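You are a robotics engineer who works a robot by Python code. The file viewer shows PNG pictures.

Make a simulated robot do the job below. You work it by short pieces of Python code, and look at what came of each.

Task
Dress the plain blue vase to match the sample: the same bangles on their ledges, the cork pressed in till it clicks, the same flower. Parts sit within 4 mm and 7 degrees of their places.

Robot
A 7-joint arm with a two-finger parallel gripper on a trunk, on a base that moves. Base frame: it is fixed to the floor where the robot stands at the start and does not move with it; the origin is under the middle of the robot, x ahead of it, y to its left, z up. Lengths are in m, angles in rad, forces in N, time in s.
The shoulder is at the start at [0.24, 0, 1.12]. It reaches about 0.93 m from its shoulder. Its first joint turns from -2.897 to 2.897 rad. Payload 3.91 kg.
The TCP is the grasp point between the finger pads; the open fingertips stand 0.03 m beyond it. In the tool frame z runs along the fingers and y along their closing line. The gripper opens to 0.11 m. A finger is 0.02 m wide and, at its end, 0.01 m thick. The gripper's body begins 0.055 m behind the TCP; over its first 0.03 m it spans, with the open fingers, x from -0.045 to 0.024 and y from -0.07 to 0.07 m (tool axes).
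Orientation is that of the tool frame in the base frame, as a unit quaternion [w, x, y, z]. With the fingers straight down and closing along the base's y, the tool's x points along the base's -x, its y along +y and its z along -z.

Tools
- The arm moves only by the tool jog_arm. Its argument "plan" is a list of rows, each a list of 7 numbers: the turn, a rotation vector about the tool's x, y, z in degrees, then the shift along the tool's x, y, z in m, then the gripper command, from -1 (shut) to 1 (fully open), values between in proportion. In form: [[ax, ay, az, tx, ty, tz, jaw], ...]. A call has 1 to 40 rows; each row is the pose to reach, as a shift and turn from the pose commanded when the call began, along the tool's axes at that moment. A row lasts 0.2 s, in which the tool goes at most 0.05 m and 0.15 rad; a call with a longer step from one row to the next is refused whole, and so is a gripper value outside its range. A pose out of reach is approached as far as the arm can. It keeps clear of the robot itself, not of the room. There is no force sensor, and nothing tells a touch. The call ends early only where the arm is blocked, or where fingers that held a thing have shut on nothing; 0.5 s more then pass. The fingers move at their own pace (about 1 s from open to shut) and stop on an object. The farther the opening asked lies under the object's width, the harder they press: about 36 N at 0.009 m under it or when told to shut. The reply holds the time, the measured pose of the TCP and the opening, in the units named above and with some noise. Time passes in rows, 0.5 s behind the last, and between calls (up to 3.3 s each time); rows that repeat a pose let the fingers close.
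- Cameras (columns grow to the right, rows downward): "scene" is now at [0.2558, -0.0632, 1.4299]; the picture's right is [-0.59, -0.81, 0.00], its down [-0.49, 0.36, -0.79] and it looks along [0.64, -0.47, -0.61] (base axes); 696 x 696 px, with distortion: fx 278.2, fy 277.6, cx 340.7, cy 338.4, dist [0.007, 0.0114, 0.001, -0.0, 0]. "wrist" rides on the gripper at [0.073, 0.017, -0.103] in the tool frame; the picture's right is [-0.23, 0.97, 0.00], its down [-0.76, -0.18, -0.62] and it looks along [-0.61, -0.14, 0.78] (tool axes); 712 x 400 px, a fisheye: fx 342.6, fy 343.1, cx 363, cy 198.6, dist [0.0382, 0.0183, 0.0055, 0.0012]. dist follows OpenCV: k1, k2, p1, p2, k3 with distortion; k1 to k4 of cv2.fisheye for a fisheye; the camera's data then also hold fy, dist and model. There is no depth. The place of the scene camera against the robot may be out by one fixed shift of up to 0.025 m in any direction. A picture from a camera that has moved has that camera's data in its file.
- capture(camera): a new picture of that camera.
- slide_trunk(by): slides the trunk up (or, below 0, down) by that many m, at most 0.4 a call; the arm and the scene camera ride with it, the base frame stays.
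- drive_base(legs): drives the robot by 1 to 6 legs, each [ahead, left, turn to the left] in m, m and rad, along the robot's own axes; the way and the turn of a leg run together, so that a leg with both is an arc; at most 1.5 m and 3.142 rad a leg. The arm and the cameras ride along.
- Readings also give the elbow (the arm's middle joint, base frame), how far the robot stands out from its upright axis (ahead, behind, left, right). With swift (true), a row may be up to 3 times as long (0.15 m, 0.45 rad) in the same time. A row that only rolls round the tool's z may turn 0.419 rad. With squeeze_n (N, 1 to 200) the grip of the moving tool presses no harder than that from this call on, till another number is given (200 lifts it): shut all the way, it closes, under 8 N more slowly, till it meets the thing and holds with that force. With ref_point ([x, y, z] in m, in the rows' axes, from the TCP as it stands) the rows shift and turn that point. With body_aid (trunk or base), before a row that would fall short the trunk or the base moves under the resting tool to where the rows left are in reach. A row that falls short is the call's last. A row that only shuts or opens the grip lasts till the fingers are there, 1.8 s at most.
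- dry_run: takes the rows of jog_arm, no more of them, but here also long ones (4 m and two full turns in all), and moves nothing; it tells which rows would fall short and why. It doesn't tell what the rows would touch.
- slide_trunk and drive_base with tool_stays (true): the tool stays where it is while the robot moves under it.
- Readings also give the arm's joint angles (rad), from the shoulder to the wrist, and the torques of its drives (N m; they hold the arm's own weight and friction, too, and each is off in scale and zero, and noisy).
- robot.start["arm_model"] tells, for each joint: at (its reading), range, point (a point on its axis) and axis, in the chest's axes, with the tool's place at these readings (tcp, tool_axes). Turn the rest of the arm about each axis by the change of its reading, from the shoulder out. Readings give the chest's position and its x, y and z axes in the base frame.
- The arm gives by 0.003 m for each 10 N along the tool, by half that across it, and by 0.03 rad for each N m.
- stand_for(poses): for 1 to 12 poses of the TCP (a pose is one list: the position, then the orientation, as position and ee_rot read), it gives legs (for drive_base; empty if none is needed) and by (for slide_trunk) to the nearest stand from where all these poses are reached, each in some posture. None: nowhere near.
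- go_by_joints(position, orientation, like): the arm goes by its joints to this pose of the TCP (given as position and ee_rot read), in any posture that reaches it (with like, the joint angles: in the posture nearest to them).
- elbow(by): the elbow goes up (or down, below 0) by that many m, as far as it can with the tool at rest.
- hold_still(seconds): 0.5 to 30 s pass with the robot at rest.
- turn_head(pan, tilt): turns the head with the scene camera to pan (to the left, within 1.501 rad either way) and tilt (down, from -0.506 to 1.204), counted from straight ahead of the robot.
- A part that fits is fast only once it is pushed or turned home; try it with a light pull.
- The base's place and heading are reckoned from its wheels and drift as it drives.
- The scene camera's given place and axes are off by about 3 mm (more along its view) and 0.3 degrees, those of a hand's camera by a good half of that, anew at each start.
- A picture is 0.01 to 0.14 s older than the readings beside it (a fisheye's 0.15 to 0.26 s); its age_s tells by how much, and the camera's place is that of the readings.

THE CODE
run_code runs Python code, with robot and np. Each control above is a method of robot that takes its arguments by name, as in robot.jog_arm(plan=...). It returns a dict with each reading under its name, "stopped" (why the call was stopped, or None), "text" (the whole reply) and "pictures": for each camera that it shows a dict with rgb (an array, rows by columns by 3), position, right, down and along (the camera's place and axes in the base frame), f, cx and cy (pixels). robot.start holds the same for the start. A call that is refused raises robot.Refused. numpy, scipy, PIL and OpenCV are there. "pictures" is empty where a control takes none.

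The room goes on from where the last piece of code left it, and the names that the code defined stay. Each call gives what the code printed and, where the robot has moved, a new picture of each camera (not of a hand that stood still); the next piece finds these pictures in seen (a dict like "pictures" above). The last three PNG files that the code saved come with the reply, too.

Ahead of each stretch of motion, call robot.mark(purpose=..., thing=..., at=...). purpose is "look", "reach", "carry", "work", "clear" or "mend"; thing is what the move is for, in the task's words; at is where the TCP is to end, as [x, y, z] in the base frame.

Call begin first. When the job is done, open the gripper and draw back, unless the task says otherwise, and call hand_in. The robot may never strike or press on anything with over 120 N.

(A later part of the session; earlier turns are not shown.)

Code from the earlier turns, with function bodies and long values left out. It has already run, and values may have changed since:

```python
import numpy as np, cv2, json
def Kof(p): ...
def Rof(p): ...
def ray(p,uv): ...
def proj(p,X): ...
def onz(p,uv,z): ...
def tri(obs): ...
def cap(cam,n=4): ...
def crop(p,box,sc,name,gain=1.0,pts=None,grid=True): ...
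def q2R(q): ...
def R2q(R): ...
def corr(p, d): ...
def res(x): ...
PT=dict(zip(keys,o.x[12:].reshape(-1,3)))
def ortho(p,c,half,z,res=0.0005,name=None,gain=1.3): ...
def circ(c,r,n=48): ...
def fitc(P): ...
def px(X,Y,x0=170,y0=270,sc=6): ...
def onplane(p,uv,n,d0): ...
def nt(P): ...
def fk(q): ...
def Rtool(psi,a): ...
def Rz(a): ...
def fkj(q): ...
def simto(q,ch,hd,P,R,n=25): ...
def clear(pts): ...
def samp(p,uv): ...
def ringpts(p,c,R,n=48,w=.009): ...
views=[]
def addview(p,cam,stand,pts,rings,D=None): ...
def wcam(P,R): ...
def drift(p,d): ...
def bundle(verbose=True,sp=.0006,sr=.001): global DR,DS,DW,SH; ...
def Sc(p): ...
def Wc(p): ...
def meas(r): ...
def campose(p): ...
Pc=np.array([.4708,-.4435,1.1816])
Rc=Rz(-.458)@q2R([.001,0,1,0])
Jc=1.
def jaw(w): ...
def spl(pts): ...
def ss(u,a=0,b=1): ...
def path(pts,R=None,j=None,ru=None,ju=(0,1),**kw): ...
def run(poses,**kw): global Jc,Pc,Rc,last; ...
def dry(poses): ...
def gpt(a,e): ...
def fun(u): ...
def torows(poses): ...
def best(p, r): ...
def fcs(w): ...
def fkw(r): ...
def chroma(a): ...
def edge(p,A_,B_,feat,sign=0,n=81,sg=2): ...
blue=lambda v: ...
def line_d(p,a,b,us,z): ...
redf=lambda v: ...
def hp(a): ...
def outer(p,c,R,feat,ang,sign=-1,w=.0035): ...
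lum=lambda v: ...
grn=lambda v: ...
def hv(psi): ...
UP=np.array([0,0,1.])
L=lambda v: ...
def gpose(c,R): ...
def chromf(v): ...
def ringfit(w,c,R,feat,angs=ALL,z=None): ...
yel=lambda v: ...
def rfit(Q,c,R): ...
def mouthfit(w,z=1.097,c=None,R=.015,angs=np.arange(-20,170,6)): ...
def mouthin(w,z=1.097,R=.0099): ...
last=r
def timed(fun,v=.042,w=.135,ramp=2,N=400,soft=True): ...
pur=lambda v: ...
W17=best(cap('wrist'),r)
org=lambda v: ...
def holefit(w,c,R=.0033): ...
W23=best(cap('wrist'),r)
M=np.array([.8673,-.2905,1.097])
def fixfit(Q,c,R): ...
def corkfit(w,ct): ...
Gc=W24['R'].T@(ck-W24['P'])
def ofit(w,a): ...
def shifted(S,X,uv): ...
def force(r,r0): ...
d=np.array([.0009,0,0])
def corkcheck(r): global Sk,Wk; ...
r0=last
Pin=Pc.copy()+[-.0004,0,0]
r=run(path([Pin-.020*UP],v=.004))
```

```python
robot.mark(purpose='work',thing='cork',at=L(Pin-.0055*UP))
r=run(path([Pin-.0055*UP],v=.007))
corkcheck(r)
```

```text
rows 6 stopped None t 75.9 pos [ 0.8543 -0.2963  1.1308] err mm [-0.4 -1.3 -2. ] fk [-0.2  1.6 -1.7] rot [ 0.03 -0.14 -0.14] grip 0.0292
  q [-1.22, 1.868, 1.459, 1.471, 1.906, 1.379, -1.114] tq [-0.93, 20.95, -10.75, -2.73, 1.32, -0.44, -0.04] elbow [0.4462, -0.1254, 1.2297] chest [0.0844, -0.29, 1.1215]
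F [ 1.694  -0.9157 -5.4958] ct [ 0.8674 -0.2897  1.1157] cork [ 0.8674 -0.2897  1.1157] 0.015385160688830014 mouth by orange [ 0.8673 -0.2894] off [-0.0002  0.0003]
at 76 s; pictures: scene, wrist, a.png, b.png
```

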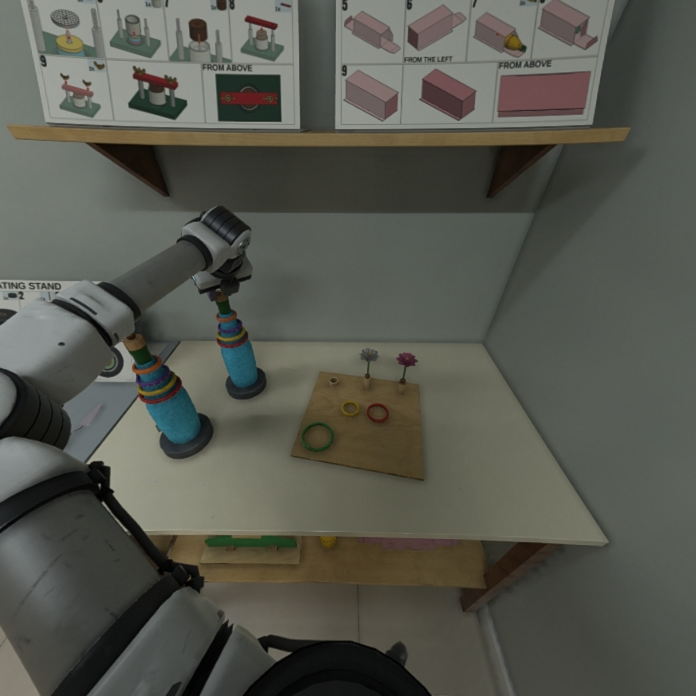

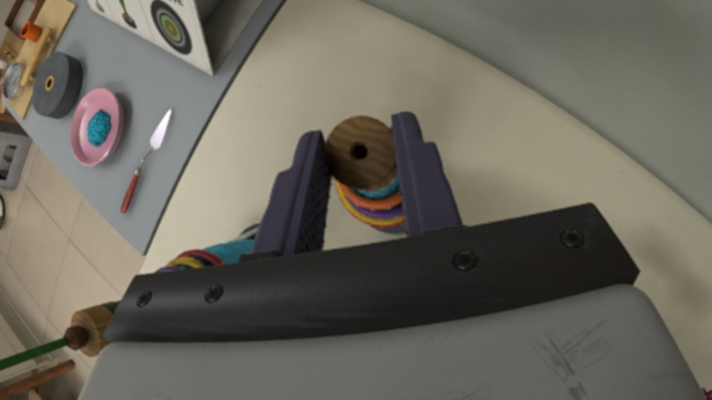

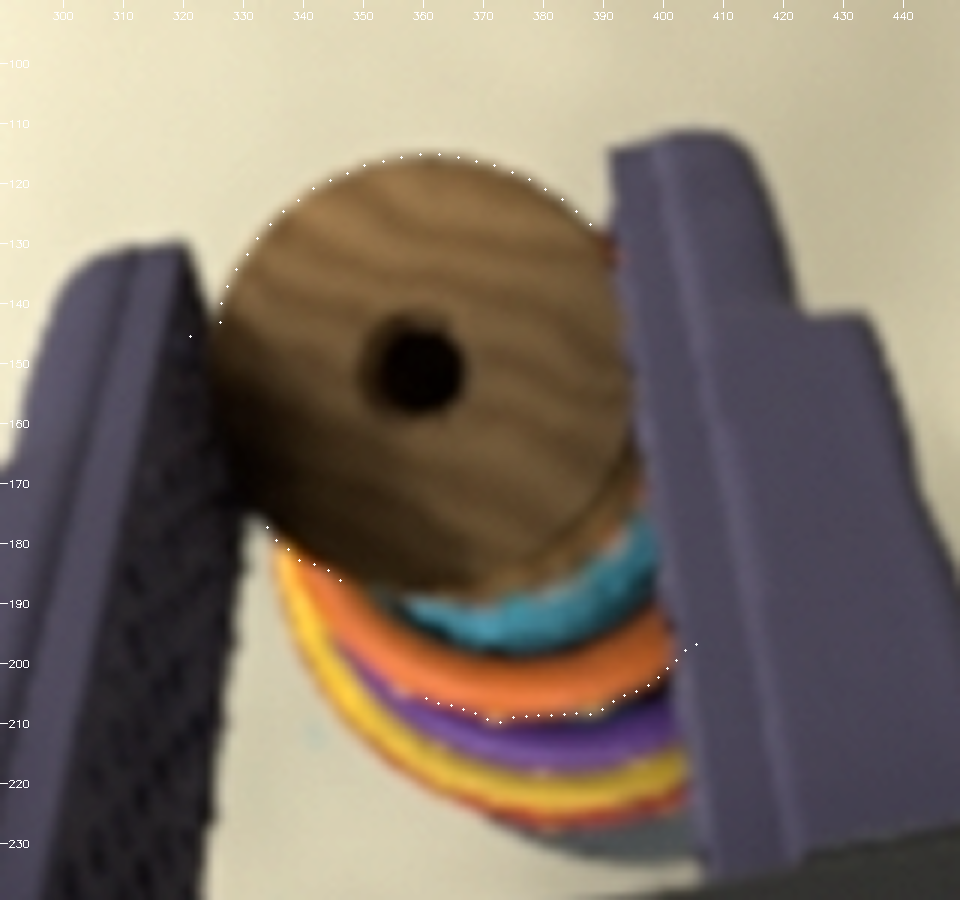

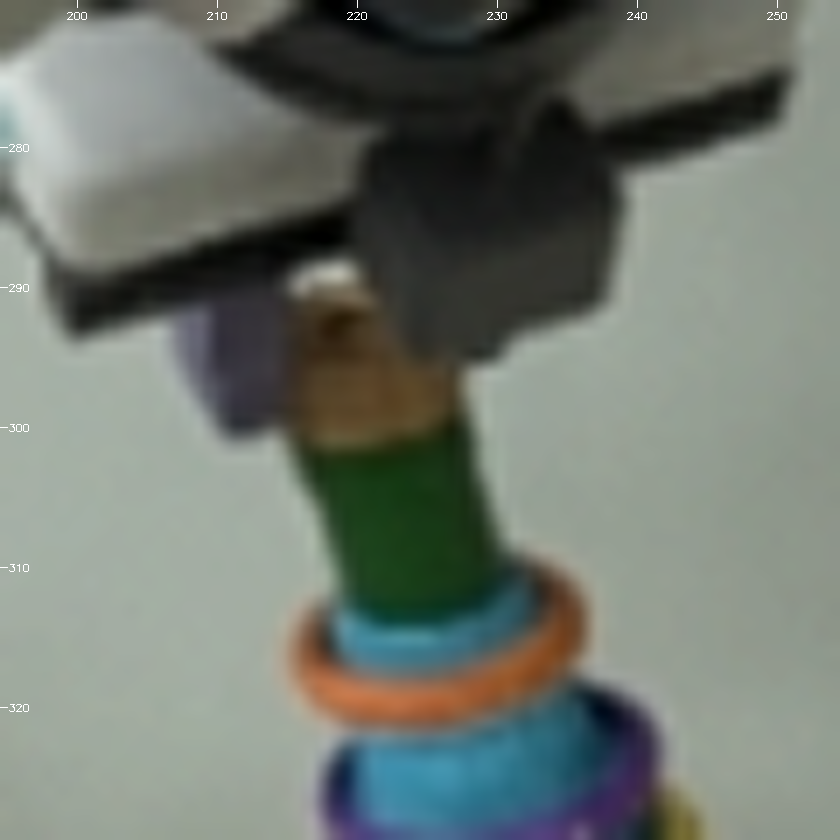

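```python
P_=Pin-.0082*UP
robot.mark(purpose='clear',thing='cork',at=L(P_))
r=run([(P_,Rc,Jc),(P_,Rc,jaw(.05))])
W25=best(cap('wrist'),r);S25=cap('scene');ck,Rk_,uvk=corkfit(W25,np.r_[M[:2],1.1142]);print(ck,Rk_,W25['P']-Pc,holefit(W25,ck)[:2])
crop(W25,(290,90,450,240),6,'a.png',1.6,pts=uvk);crop(S25,(195,270,255,330),14,'b.png',1.7)
AF=70;Rf=Rtool(-20,AF);Rf2=Rtool(45,AF);Gf=np.array([0,0,.018]);FL=np.array([.6705,-.709,.882]);Pf=FL-Rf@Gf
ps=path([Pc-.09*hv(20)+.025*UP,np.array([.58,-.55,1.04]),Pf-.10*hv(-20)+.035*UP,Pf-.055*hv(-20)+.015*UP],Rf,jaw(.034),ru=(.15,.85),ju=(.3,.7))
dry(ps);H=np.r_[M[:2],1.114]
full=ps+[(Pf,Rf,0),(Pf+.08*UP,Rf,0),(np.array([.72,-.55,1.15]),Rtool(10,AF),0),(H+.08*UP-Rf2@Gf,Rf2,0),(H+.03*UP-Rf2@Gf,Rf2,0)];dry(full)
q=np.array(last['joint angles'])
for i,(P,R,j) in enumerate(full):
    q,pts,e=simto(q,np.array([.084,-.2895,1.12]),-.458,P,R,2 if i<len(ps) else 12)
    if i%4==0 or i>=len(ps):print(np.round(P,3),np.round(q,2),np.round(pts[3],2),np.round(pts[5],2),round(clear(pts),3))
```

```text
rows 2 stopped None t 76.8 pos [ 0.8545 -0.2949  1.1306] err mm [-0.2  0.1  0.5] fk [-0.1  0.8  0.1] rot [-0.06 -0.26 -0.19] grip 0.0502
  q [-1.22, 1.866, 1.459, 1.473, 1.908, 1.377, -1.114] tq [0.72, 18.66, -8.38, -2.29, 0.62, -0.35, -0.03] elbow [0.4462, -0.1254, 1.2297] chest [0.084, -0.2899, 1.1217]
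[ 0.8671 -0.2916  1.1142] 0.015623048373464945 [0.0001 0.0008 0.0002] (array([ 0.8672, -0.2909,  1.1142]), np.float64(0.003671075459390996))
18 every row is in reach
23 every row is in reach
[ 0.84  -0.301  1.134] [-1.24  1.88  1.45  1.53  1.9   1.4  -1.15] [ 0.44 -0.12  1.23] [ 0.72 -0.35  1.29] 0.177
[ 0.717 -0.391  1.119] [-1.29  1.93  1.38  1.99  1.9   1.53 -1.51] [ 0.42 -0.11  1.25] [ 0.59 -0.43  1.27] 0.257
[ 0.621 -0.508  1.059] [-1.11  1.92  1.5   2.34  2.16  1.57 -1.87] [ 0.46 -0.16  1.25] [ 0.46 -0.52  1.19] 0.275
[ 0.569 -0.627  0.964] [-0.72  1.83  1.94  2.39  2.78  1.61 -2.08] [ 0.52 -0.28  1.2 ] [ 0.39 -0.57  1.04] 0.259
[ 0.603 -0.684  0.903] [-0.46  1.87  2.21  2.15  2.86  1.47 -2.27] [ 0.52 -0.36  1.2 ] [ 0.42 -0.62  0.97] 0.312
[ 0.655 -0.703  0.888] [-0.41  1.87  2.27  1.97  2.86  1.31 -2.29] [ 0.52 -0.38  1.2 ] [ 0.47 -0.64  0.96] 0.325
[ 0.655 -0.703  0.968] [-0.48  2.04  2.16  2.05  2.71  1.26 -2.22] [ 0.5  -0.36  1.26] [ 0.47 -0.64  1.04] 0.328
[ 0.72 -0.55  1.15] [-0.88  2.16  1.68  2.01  2.27  1.52 -1.9 ] [ 0.46 -0.24  1.32] [ 0.53 -0.58  1.22] 0.314
[ 0.855 -0.302  1.2  ] [-1.03  2.13  1.79  1.5   2.21  1.55 -1.72] [ 0.45 -0.2   1.3 ] [ 0.72 -0.44  1.27] 0.24
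[ 0.855 -0.302  1.15 ] [-1.02  2.07  1.84  1.55  2.27  1.56 -1.81] [ 0.46 -0.19  1.28] [ 0.72 -0.44  1.22] 0.223
at 77 s; pictures: scene, wrist, a.png, b.png
```

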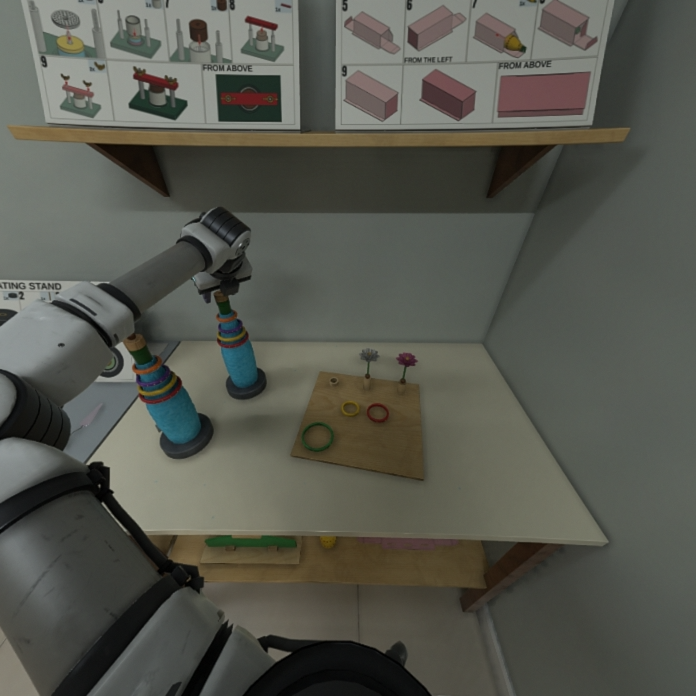

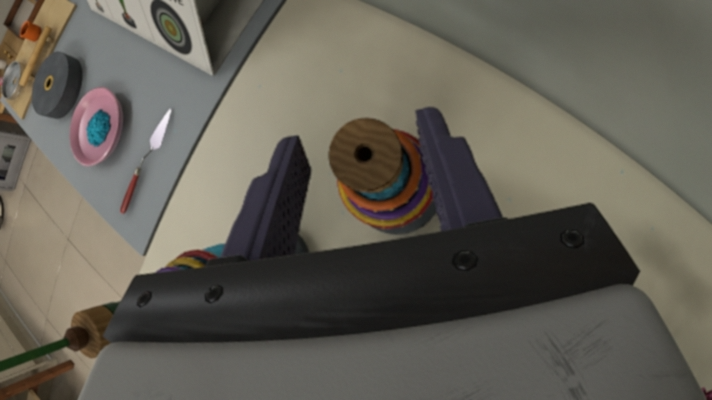

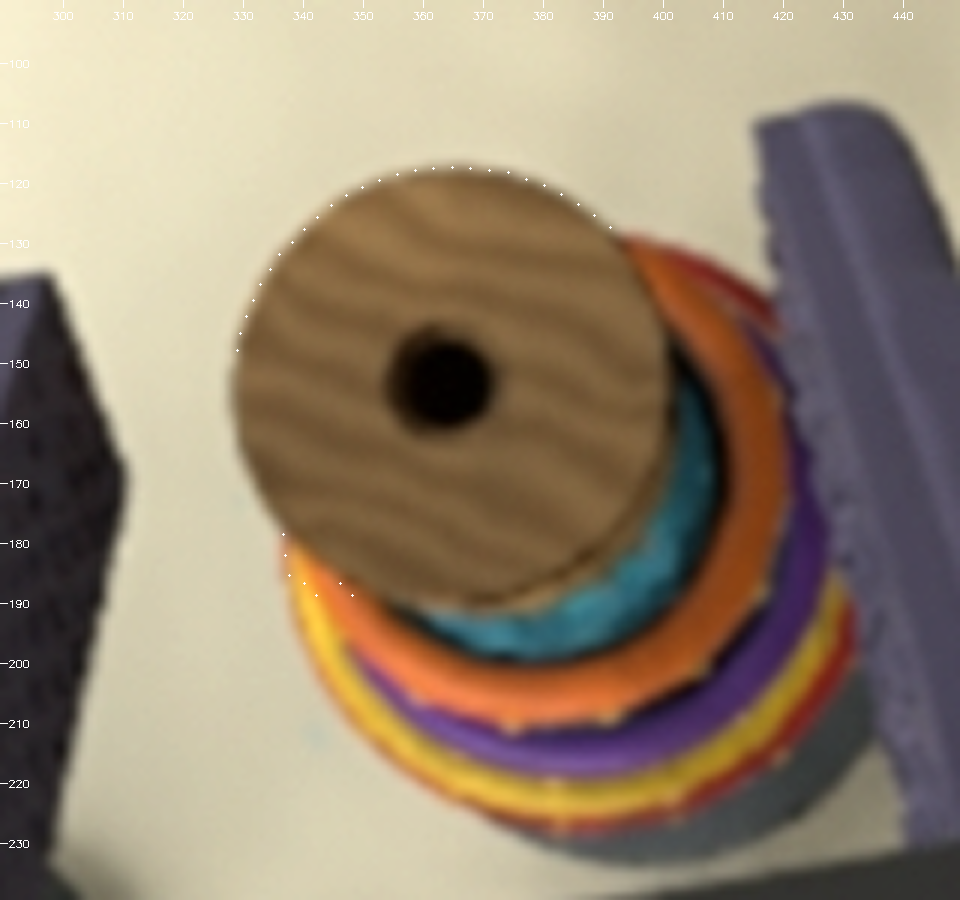

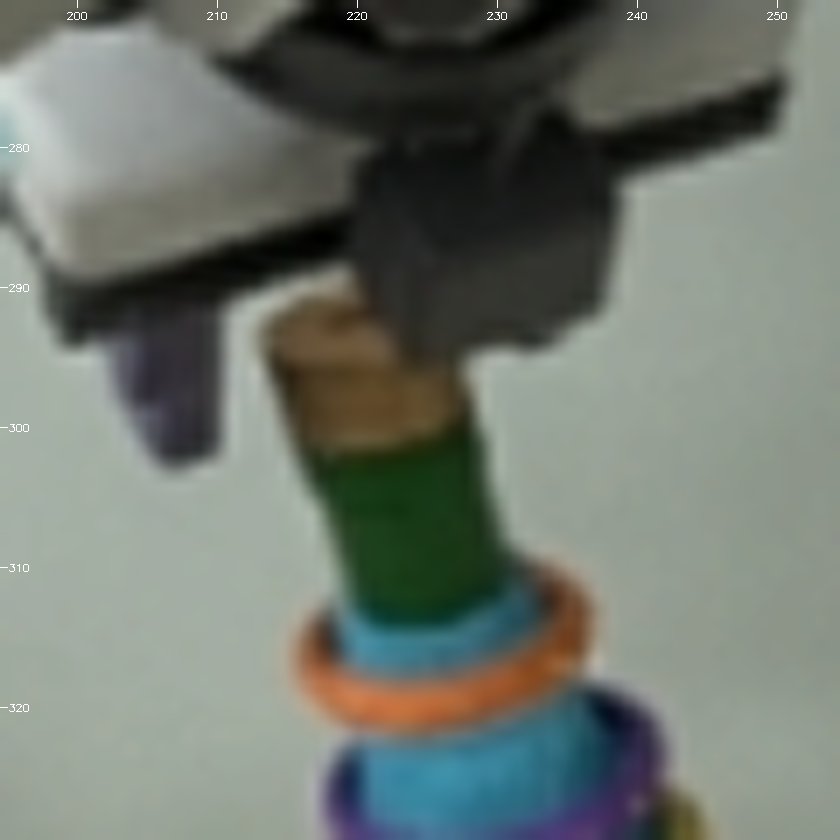

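```python
robot.mark(purpose='reach',thing='flower',at=L(Pf))
r=run(ps)
W26=best(cap('wrist'),r);S26=cap('scene',8)
crop(W26,(240,0,500,240),4,'a.png',1.6);crop(S26,(195,275,255,355),12,'b.png',1.7)
```

```text
rows 18 stopped None t 80.7 pos [ 0.6033 -0.6849  0.9031] err mm [ 0.4 -0.5 -0.1] fk [-0.1  0.3  1.2] rot [-0.09  0.12 -0.32] grip 0.0352
  q [-0.469, 1.869, 2.206, 2.152, 2.864, 1.459, -2.267] tq [0.58, 14.81, -6.72, -1.07, 0.86, 0.48, 0.0] elbow [0.5236, -0.3606, 1.2061] chest [0.0839, -0.2894, 1.1188]
at 81 s; pictures: scene, wrist, a.png, b.png
```

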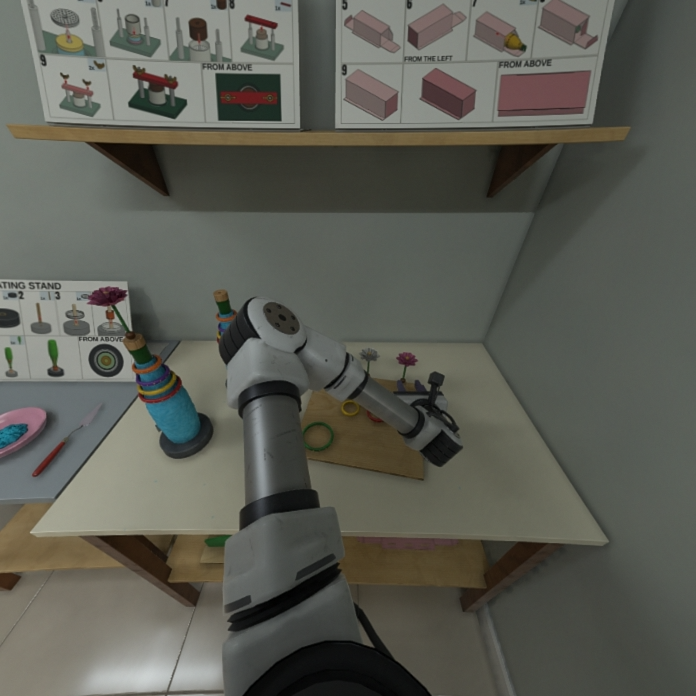

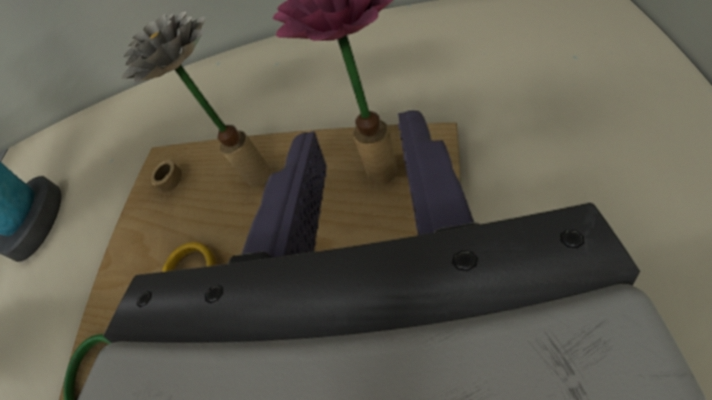

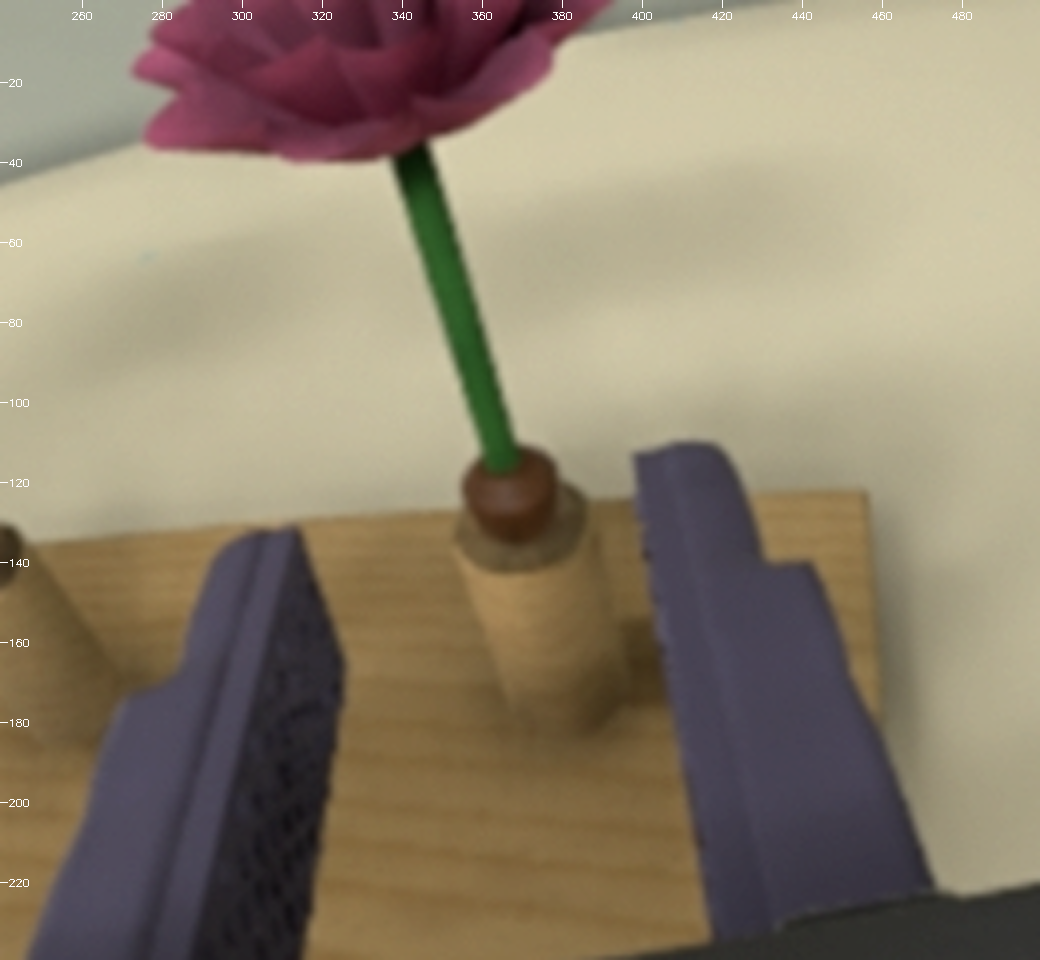

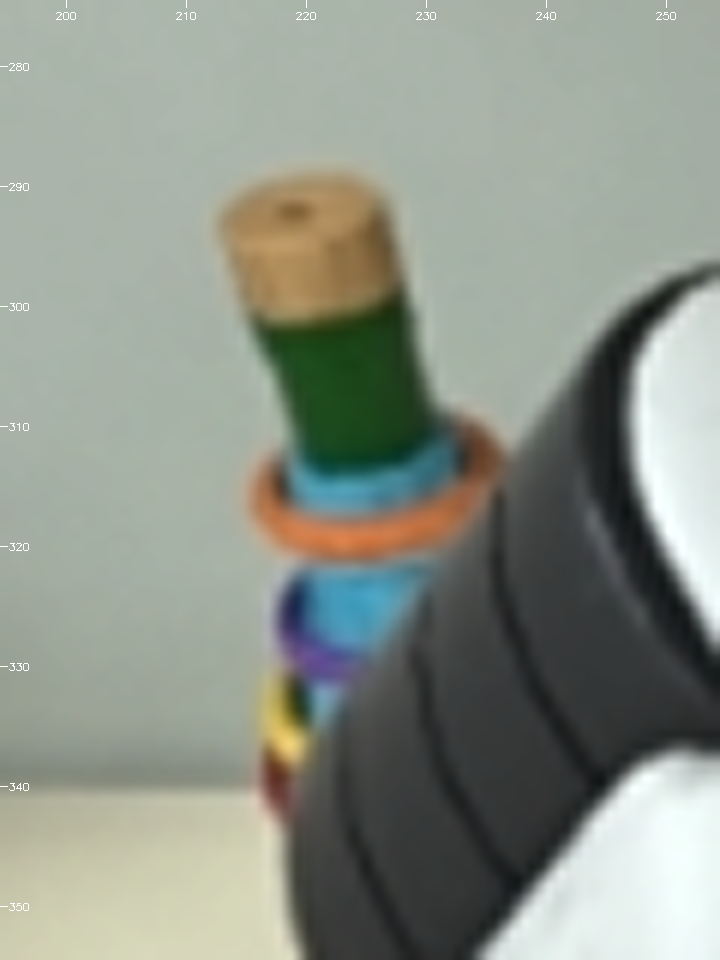

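```python
def stempts(p,B,T,zs,w=8):
    out=[];wd=[]
    for z in zs:
        X=B+(T-B)*(z-B[2])/(T[2]-B[2]);a,b=proj(p,[X,X+(T-B)*.01]);t=(b-a)/np.linalg.norm(b-a);n=np.array([-t[1],t[0]])
        for it in range(2):
            sline=np.linspace(-w,w,int(w*10)+1);uv=a+sline[:,None]*n;v=np.mean([samp(p,uv+t*k) for k in(-.7,0,.7)],0)[:,0]
            bg=np.linspace(v[:6].mean(),v[-6:].mean(),len(v));g=np.clip((bg-v)/np.maximum(bg-v.min(),1),0,1);g=np.clip((g-.25)/.45,0,1)+1e-9;a=(uv*g[:,None]).sum(0)/g.sum()
        out.append(a);wd.append(g.sum()*(sline[1]-sline[0]))
    return np.array(out),np.array(wd)
p=Wc(W26);print('white',onz(p,[(229,135.5)],.8578),'mag',onz(p,[px(510,493,240,0,4)],.8578),'holder top',onz(p,[px(520,525,240,0,4)],.8505),'collar',onz(p,[(164,172)],.8215))
B=onz(p,[px(510,493,240,0,4)],.8578)[0];T=B+.085*UP
uvs,wd=stempts(p,B,T,np.linspace(.872,.912,15),10);print(wd)
def lean(p,uv,B):
    d=ray(p,uv);n=np.linalg.svd(d)[2][-1];n=n/np.linalg.norm(n[:2]);n*=np.sign(n[1]);return np.round(np.degrees(np.arctan2(n[1],n[0])),1),'off mm',round((p['position']-B)@n*1e3,2),'lean deg',round(-np.degrees(n[2]),2)
print('W26',lean(p,uvs,B))
for i in range(4):
    pp=views[i]['c'];uv,_=stempts(pp,PT['mb'],PT['mf'],np.linspace(.874,.91,10),3.5);print(i,lean(pp,uv,B))
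    if 'mf' in views[i]['pts']:print('   ',lean(pp,[views[i]['pts']['mb'],views[i]['pts']['mf']],B))
crop(W26,(320,20,420,200),6,'a.png',1.7,pts=np.vstack([uvs,proj(p,np.vstack([circ(np.r_[B[:2],.8505],.0105,24),circ(np.r_[B[:2],.8076],.0105,24)]))]))
crop(W17,(370,0,450,50),8,'b.png',1.9,pts=proj(Wc(W17),circ(np.r_[B[:2],.8076],.0105,24)))
crop(W23,(640,0,712,60),8,'c.png',1.9,pts=proj(Wc(W23),circ(np.r_[B[:2],.8076],.0105,24)))
```

```text
white [[ 0.7227 -0.6249  0.8578]] mag [[ 0.6722 -0.7093  0.8578]] holder top [[ 0.6722 -0.7094  0.8505]] collar [[ 0.7725 -0.5417  0.8215]]
[ 8.8135  8.9563  9.0985  9.1292  9.342   9.4321  9.683   9.595   9.7498 10.0044 10.0433 10.0195 10.3666 10.2304 10.3283]
W26 (np.float64(76.6), 'off mm', np.float64(-0.44), 'lean deg', np.float64(-0.09))
0 (np.float64(32.6), 'off mm', np.float64(-1.84), 'lean deg', np.float64(-0.23))
    (np.float64(32.8), 'off mm', np.float64(-2.19), 'lean deg', np.float64(0.1))
1 (np.float64(13.8), 'off mm', np.float64(-2.57), 'lean deg', np.float64(-0.03))
    (np.float64(13.8), 'off mm', np.float64(-3.3), 'lean deg', np.float64(0.12))
2 (np.float64(52.0), 'off mm', np.float64(-1.75), 'lean deg', np.float64(0.43))
    (np.float64(51.2), 'off mm', np.float64(-1.16), 'lean deg', np.float64(-0.39))
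3 (np.float64(38.4), 'off mm', np.float64(-1.67), 'lean deg', np.float64(-0.71))
at 81 s; pictures: a.png, b.png, c.png
```

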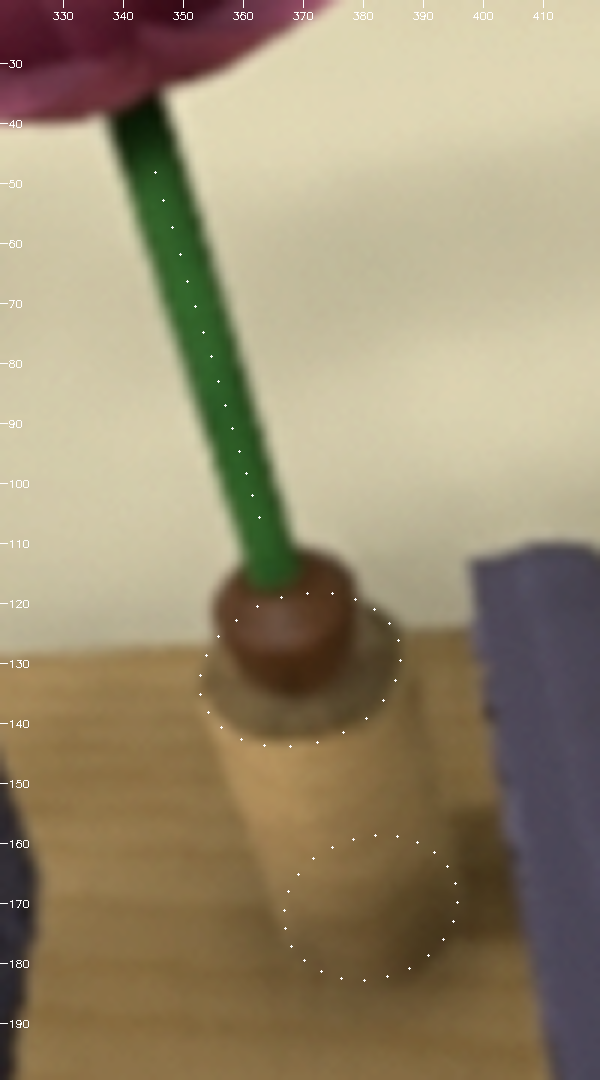

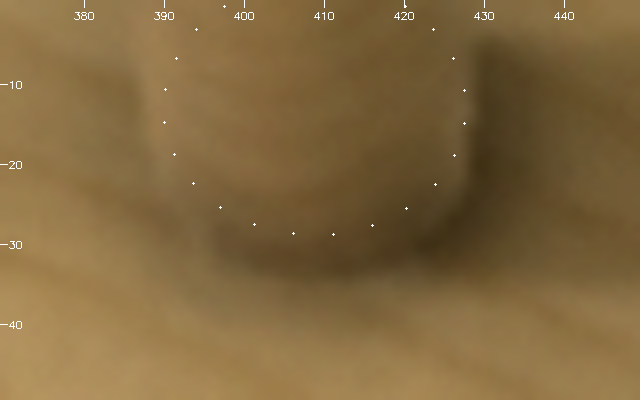

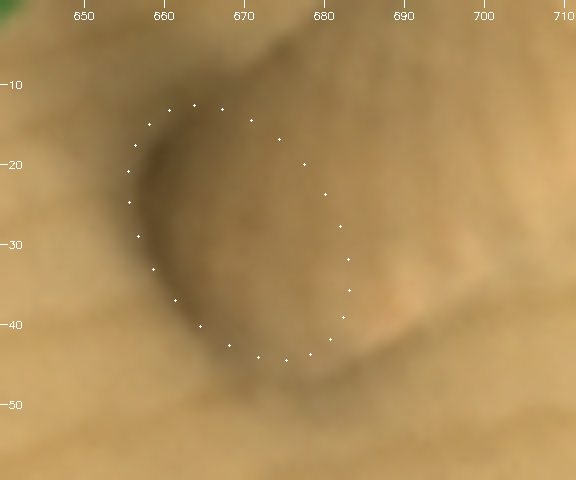

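```python
FL=np.array([.6708,-.7094,.882]);Pf=FL-Rf@Gf
r=run(path([Pf-.02*hv(-20)+.002*UP,Pf],j=jaw(.024),v=.025))
W27=best(cap('wrist'),r);p=Wc(W27);B=np.r_[FL[:2],.8585]
uvs27,wd=stempts(p,B,B+.085*UP,np.linspace(.872,.905,15),11);print(wd,lean(p,uvs27,B),W27['P']-Pc)
crop(W27,(240,0,460,240),5,'a.png',1.7,pts=uvs27)
```

```text
rows 6 stopped None t 82.2 pos [ 0.6547 -0.7036  0.8885] err mm [-0.2  0.   0.3] fk [-0.4  0.2  1.2] rot [-0.03 -0.06 -0.26] grip 0.0238
  q [-0.419, 1.866, 2.269, 1.974, 2.866, 1.314, -2.283] tq [0.09, 16.5, -6.45, -1.7, 0.89, 0.54, -0.04] elbow [0.523, -0.3767, 1.2021] chest [0.084, -0.2894, 1.1187]
[12.0702 11.6006 11.9639 12.1013 12.1999 12.4706 12.8234 12.8217 12.9889 13.046  13.4549 13.4498 13.7836 13.9051 14.5042] (np.float64(81.3), 'off mm', np.float64(0.28), 'lean deg', np.float64(-0.13)) [-0.0004  0.0001  0.0007]
at 82 s; pictures: scene, wrist, a.png
```

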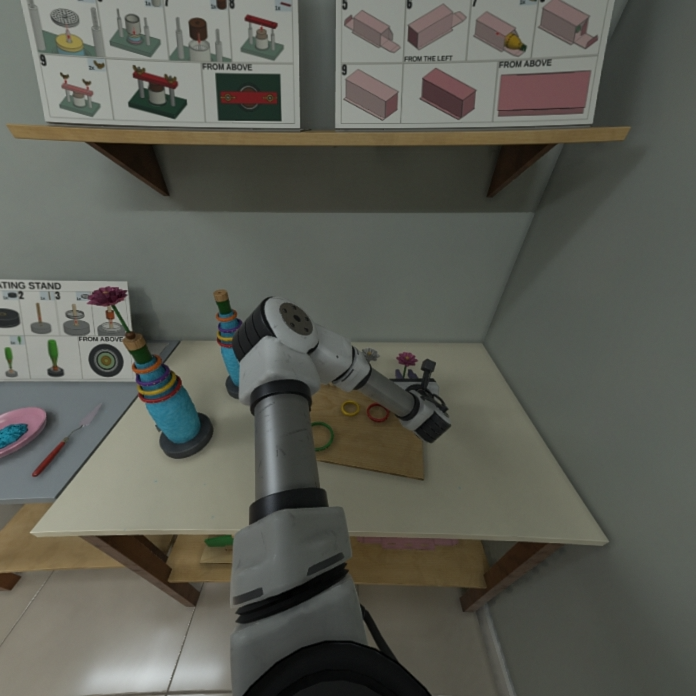

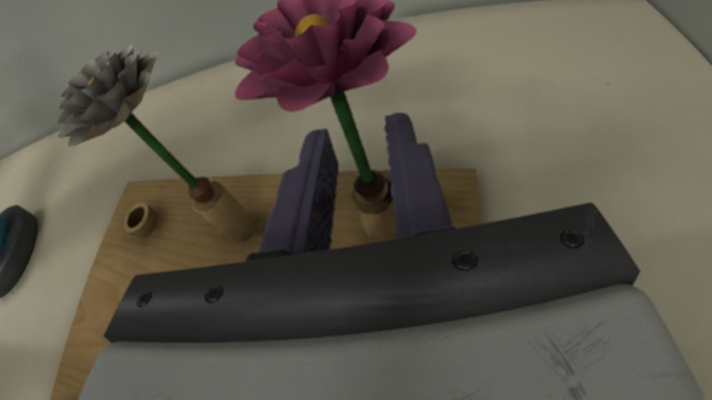

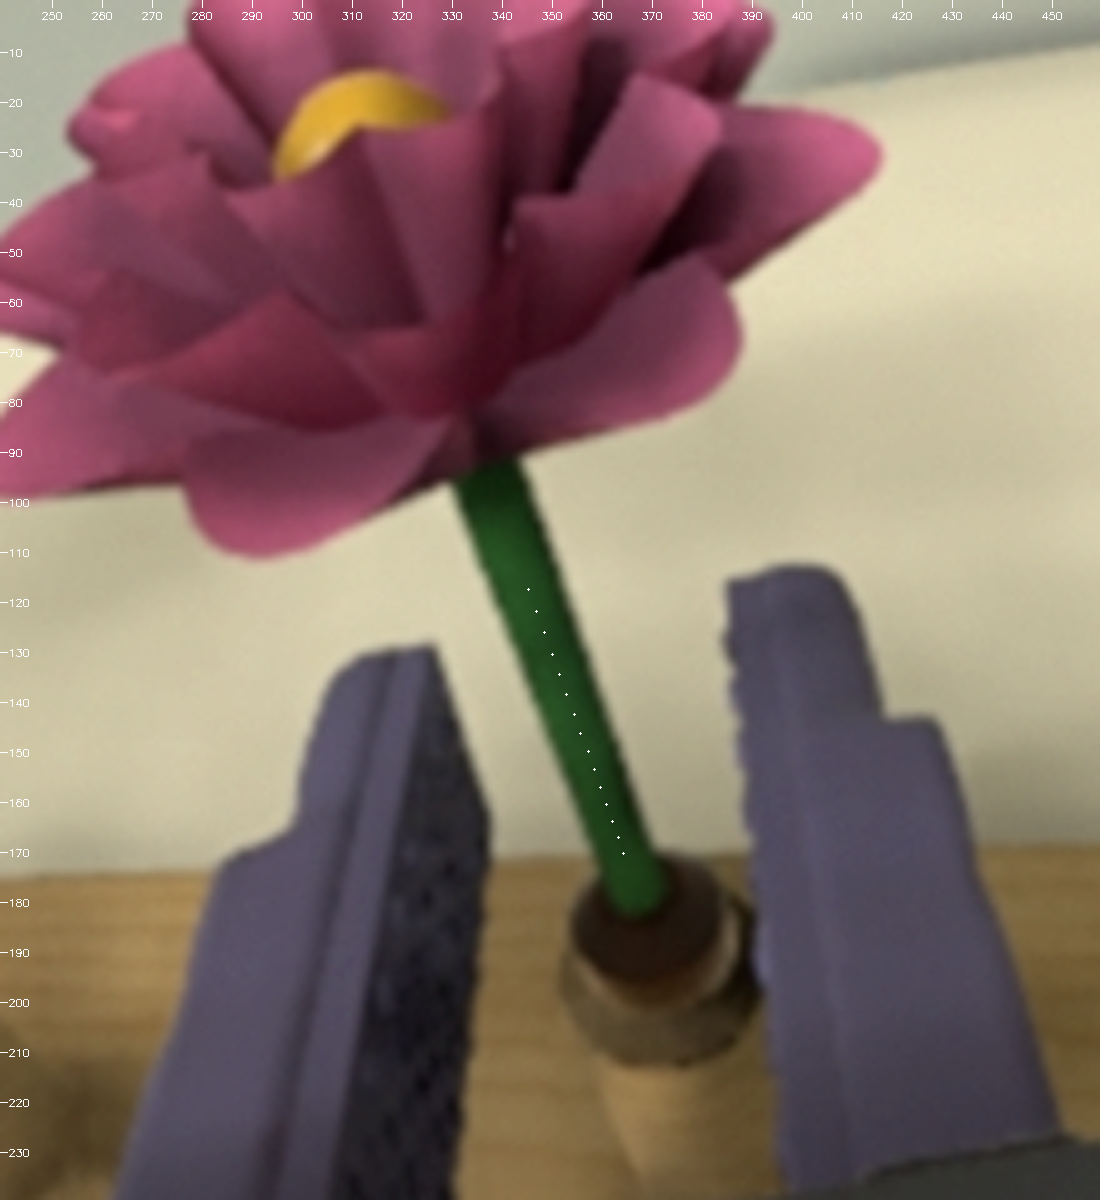

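```python
print('stem root',tri([(Wc(W26),px(271,567,320,20,6)),(Wc(W27),px(636,886,240,0,5))]))
print('bead',tri([(Wc(W26),px(285,621,320,20,6)),(Wc(W27),px(654,932,240,0,5))]))
print('holder top',tri([(Wc(W26),px(301,665,320,20,6)),(Wc(W27),px(661,976,240,0,5))]))
r=run([(Pc,Rc,-1.)],squeeze_n=18)
W28=best(cap('wrist'),r);p=Wc(W28)
uvs28,wd=stempts(p,B,B+.085*UP,np.linspace(.902,.912,8),11);print(wd,lean(p,uvs28,B))
ed=[W28['P']+W28['R']@[.01,y,z] for z in np.arange(0,.0301,.005) for y in(-r['grip_width']/2,r['grip_width']/2)]
crop(W28,(300,80,420,200),9,'a.png',1.9,pts=proj(p,ed));crop(W28,(240,0,460,240),5,'b.png',1.7)
```

```text
stem root (array([ 0.6717, -0.7093,  0.8658]), [np.float64(5.702232651231285e-05), np.float64(5.7022326512068695e-05)])
bead (array([ 0.6718, -0.7093,  0.8579]), [np.float64(0.00010257741752909293), np.float64(0.0001025774175291549)])
holder top (array([ 0.6695, -0.7086,  0.8539]), [np.float64(0.00035686059031278864), np.float64(0.0003568605903124389)])
rows 1 stopped None t 84.6 pos [ 0.6548 -0.7035  0.8883] err mm [-0.1  0.1  0.1] fk [-0.4  0.2  1.2] rot [ 0.    0.1  -0.26] grip 0.0035
  q [-0.419, 1.866, 2.269, 1.974, 2.866, 1.314, -2.283] tq [0.37, 16.82, -6.59, -1.63, 0.87, 0.59, -0.05] elbow [0.523, -0.3767, 1.2021] chest [0.084, -0.2894, 1.1187]
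[14.6522 14.1456 14.427  14.4572 14.4658 14.7087 14.8223 14.7902] (np.float64(80.8), 'off mm', np.float64(0.21), 'lean deg', np.float64(-0.38))
at 85 s; pictures: scene, wrist, a.png, b.png
```

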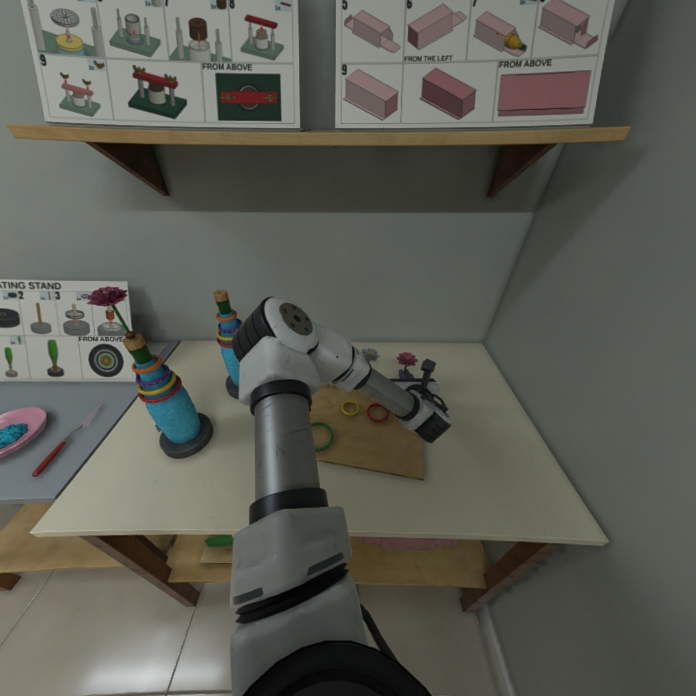

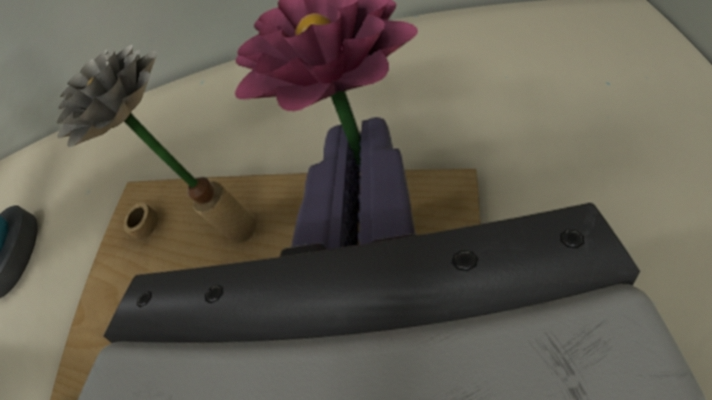

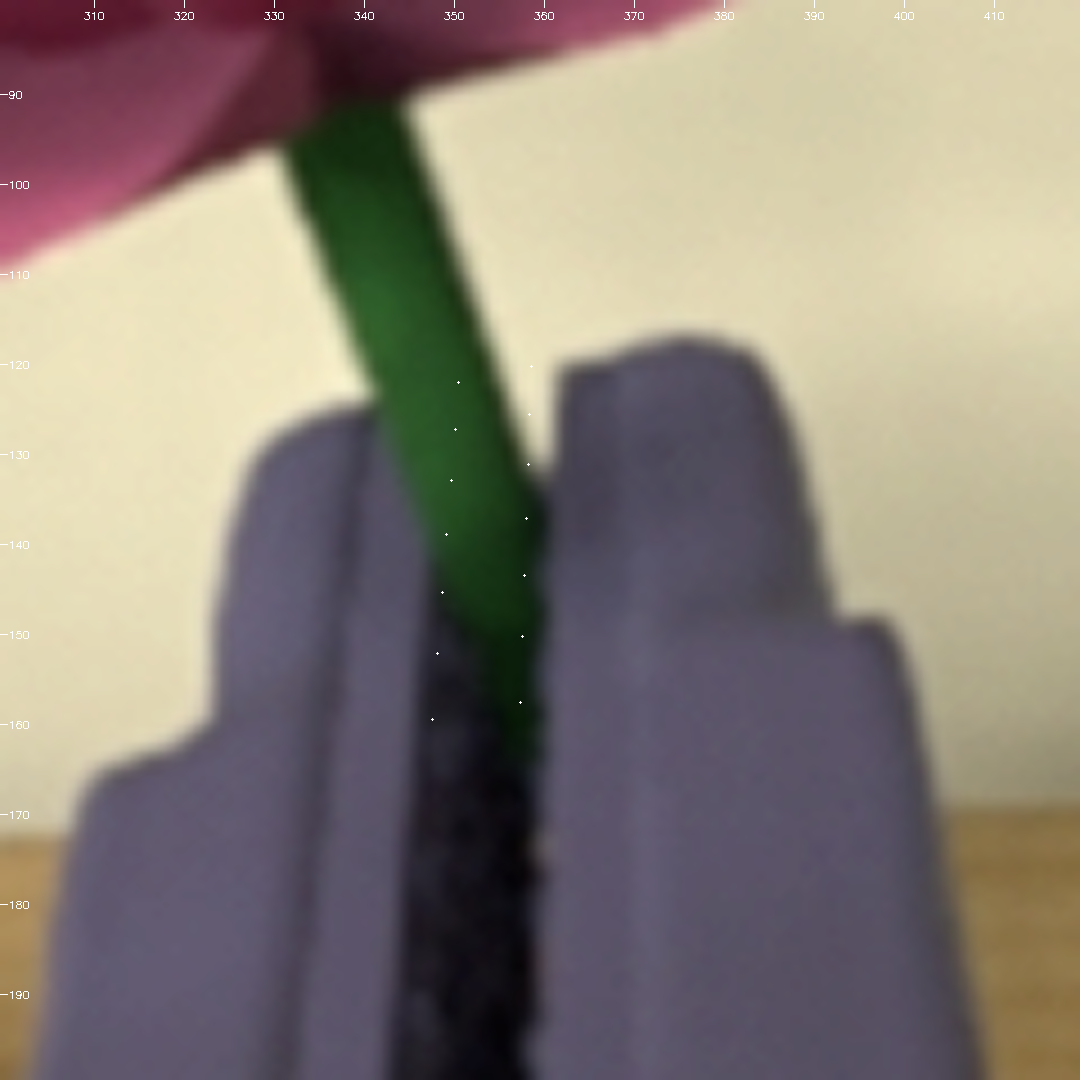

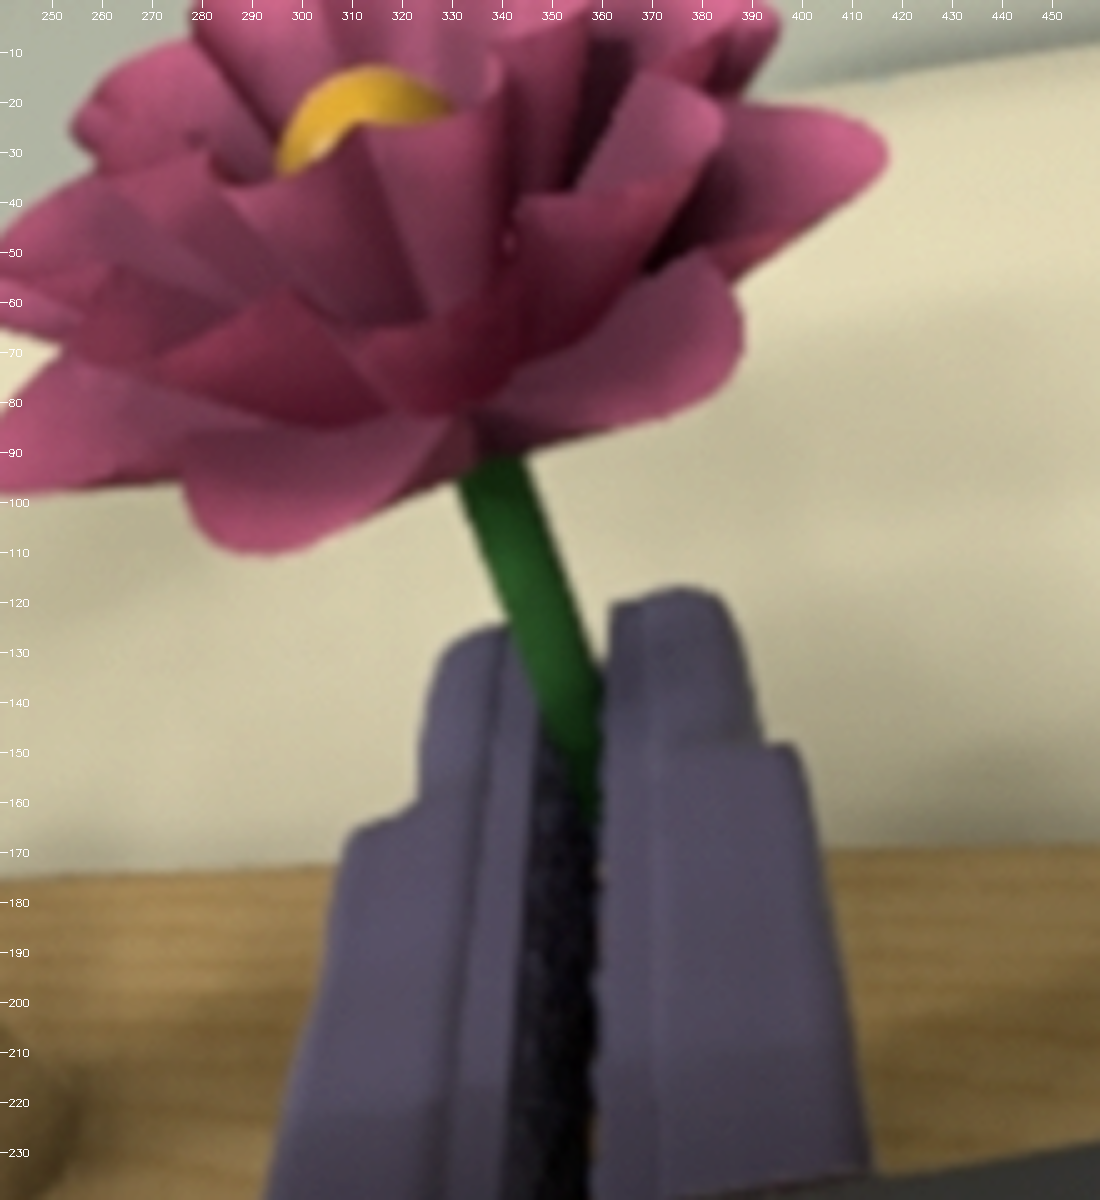

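```python
Gb=W28['R'].T@(np.array([.6713,-.7093,.851])-W28['P']);Gax=W28['R'].T@UP;print(Gb,Gax);Gb[1]=0;Gax[1]=0
H=np.array([.8673,-.2907,1.114]);Ph=H-Rf2@Gb
Ps=Ph+.062*UP-.06*hv(45)-.075*hv(135)
ps=path([Pc+.06*UP,Pc+.24*UP,Ps+[-.04,-.10,0],Ps],Rf2,ru=(.3,.95),ramp=4);dry(ps);print(np.array([p[0] for p in ps]))
robot.mark(purpose='carry',thing='flower',at=L(Ph))
r=run(ps)
W29=best(cap('wrist'),r);S29=cap('scene',8)
crop(W29,(200,0,440,240),5,'a.png',1.5,pts=proj(Wc(W29),np.vstack([circ(H,.0153,24),H])));crop(S29,(195,215,315,335),8,'b.png',1.7)
```

```text
[-0.0294 -0.0003  0.0295] [ 0.9396  0.0008 -0.3423]
20 every row is in reach
[[ 0.6549 -0.7036  0.897 ]
 [ 0.6549 -0.7036  0.9146]
 [ 0.6549 -0.7036  0.9411]
 [ 0.6549 -0.7036  0.9765]
 [ 0.6549 -0.7036  1.0162]
 [ 0.6558 -0.7026  1.0559]
 [ 0.6643 -0.6923  1.0927]
 [ 0.6778 -0.6761  1.1188]
 [ 0.6941 -0.6565  1.1385]
 [ 0.7132 -0.6335  1.1547]
 [ 0.7357 -0.6065  1.1686]
 [ 0.7596 -0.577   1.1804]
 [ 0.7826 -0.5464  1.1908]
 [ 0.8045 -0.5144  1.1996]
 [ 0.825  -0.4811  1.2065]
 [ 0.8438 -0.4464  1.2113]
 [ 0.8566 -0.4195  1.2133]
 [ 0.8631 -0.4042  1.2137]
 [ 0.8652 -0.3991  1.2137]
 [ 0.8654 -0.3987  1.2137]]
rows 20 stopped None t 89.0 pos [ 0.8654 -0.3997  1.2127] err mm [ 0. -1. -1.] fk [-0.8  0.5 -0.1] rot [-0.24 -0.2  -0.29] grip 0.0035
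  q [-0.799, 1.997, 1.674, 1.323, 2.349, 1.735, -1.627] tq [-0.35, 19.2, -7.16, -2.95, 1.19, 0.03, -0.09] elbow [0.4972, -0.2583, 1.2652] chest [0.084, -0.2912, 1.1209]
at 89 s; pictures: scene, wrist, a.png, b.png
```

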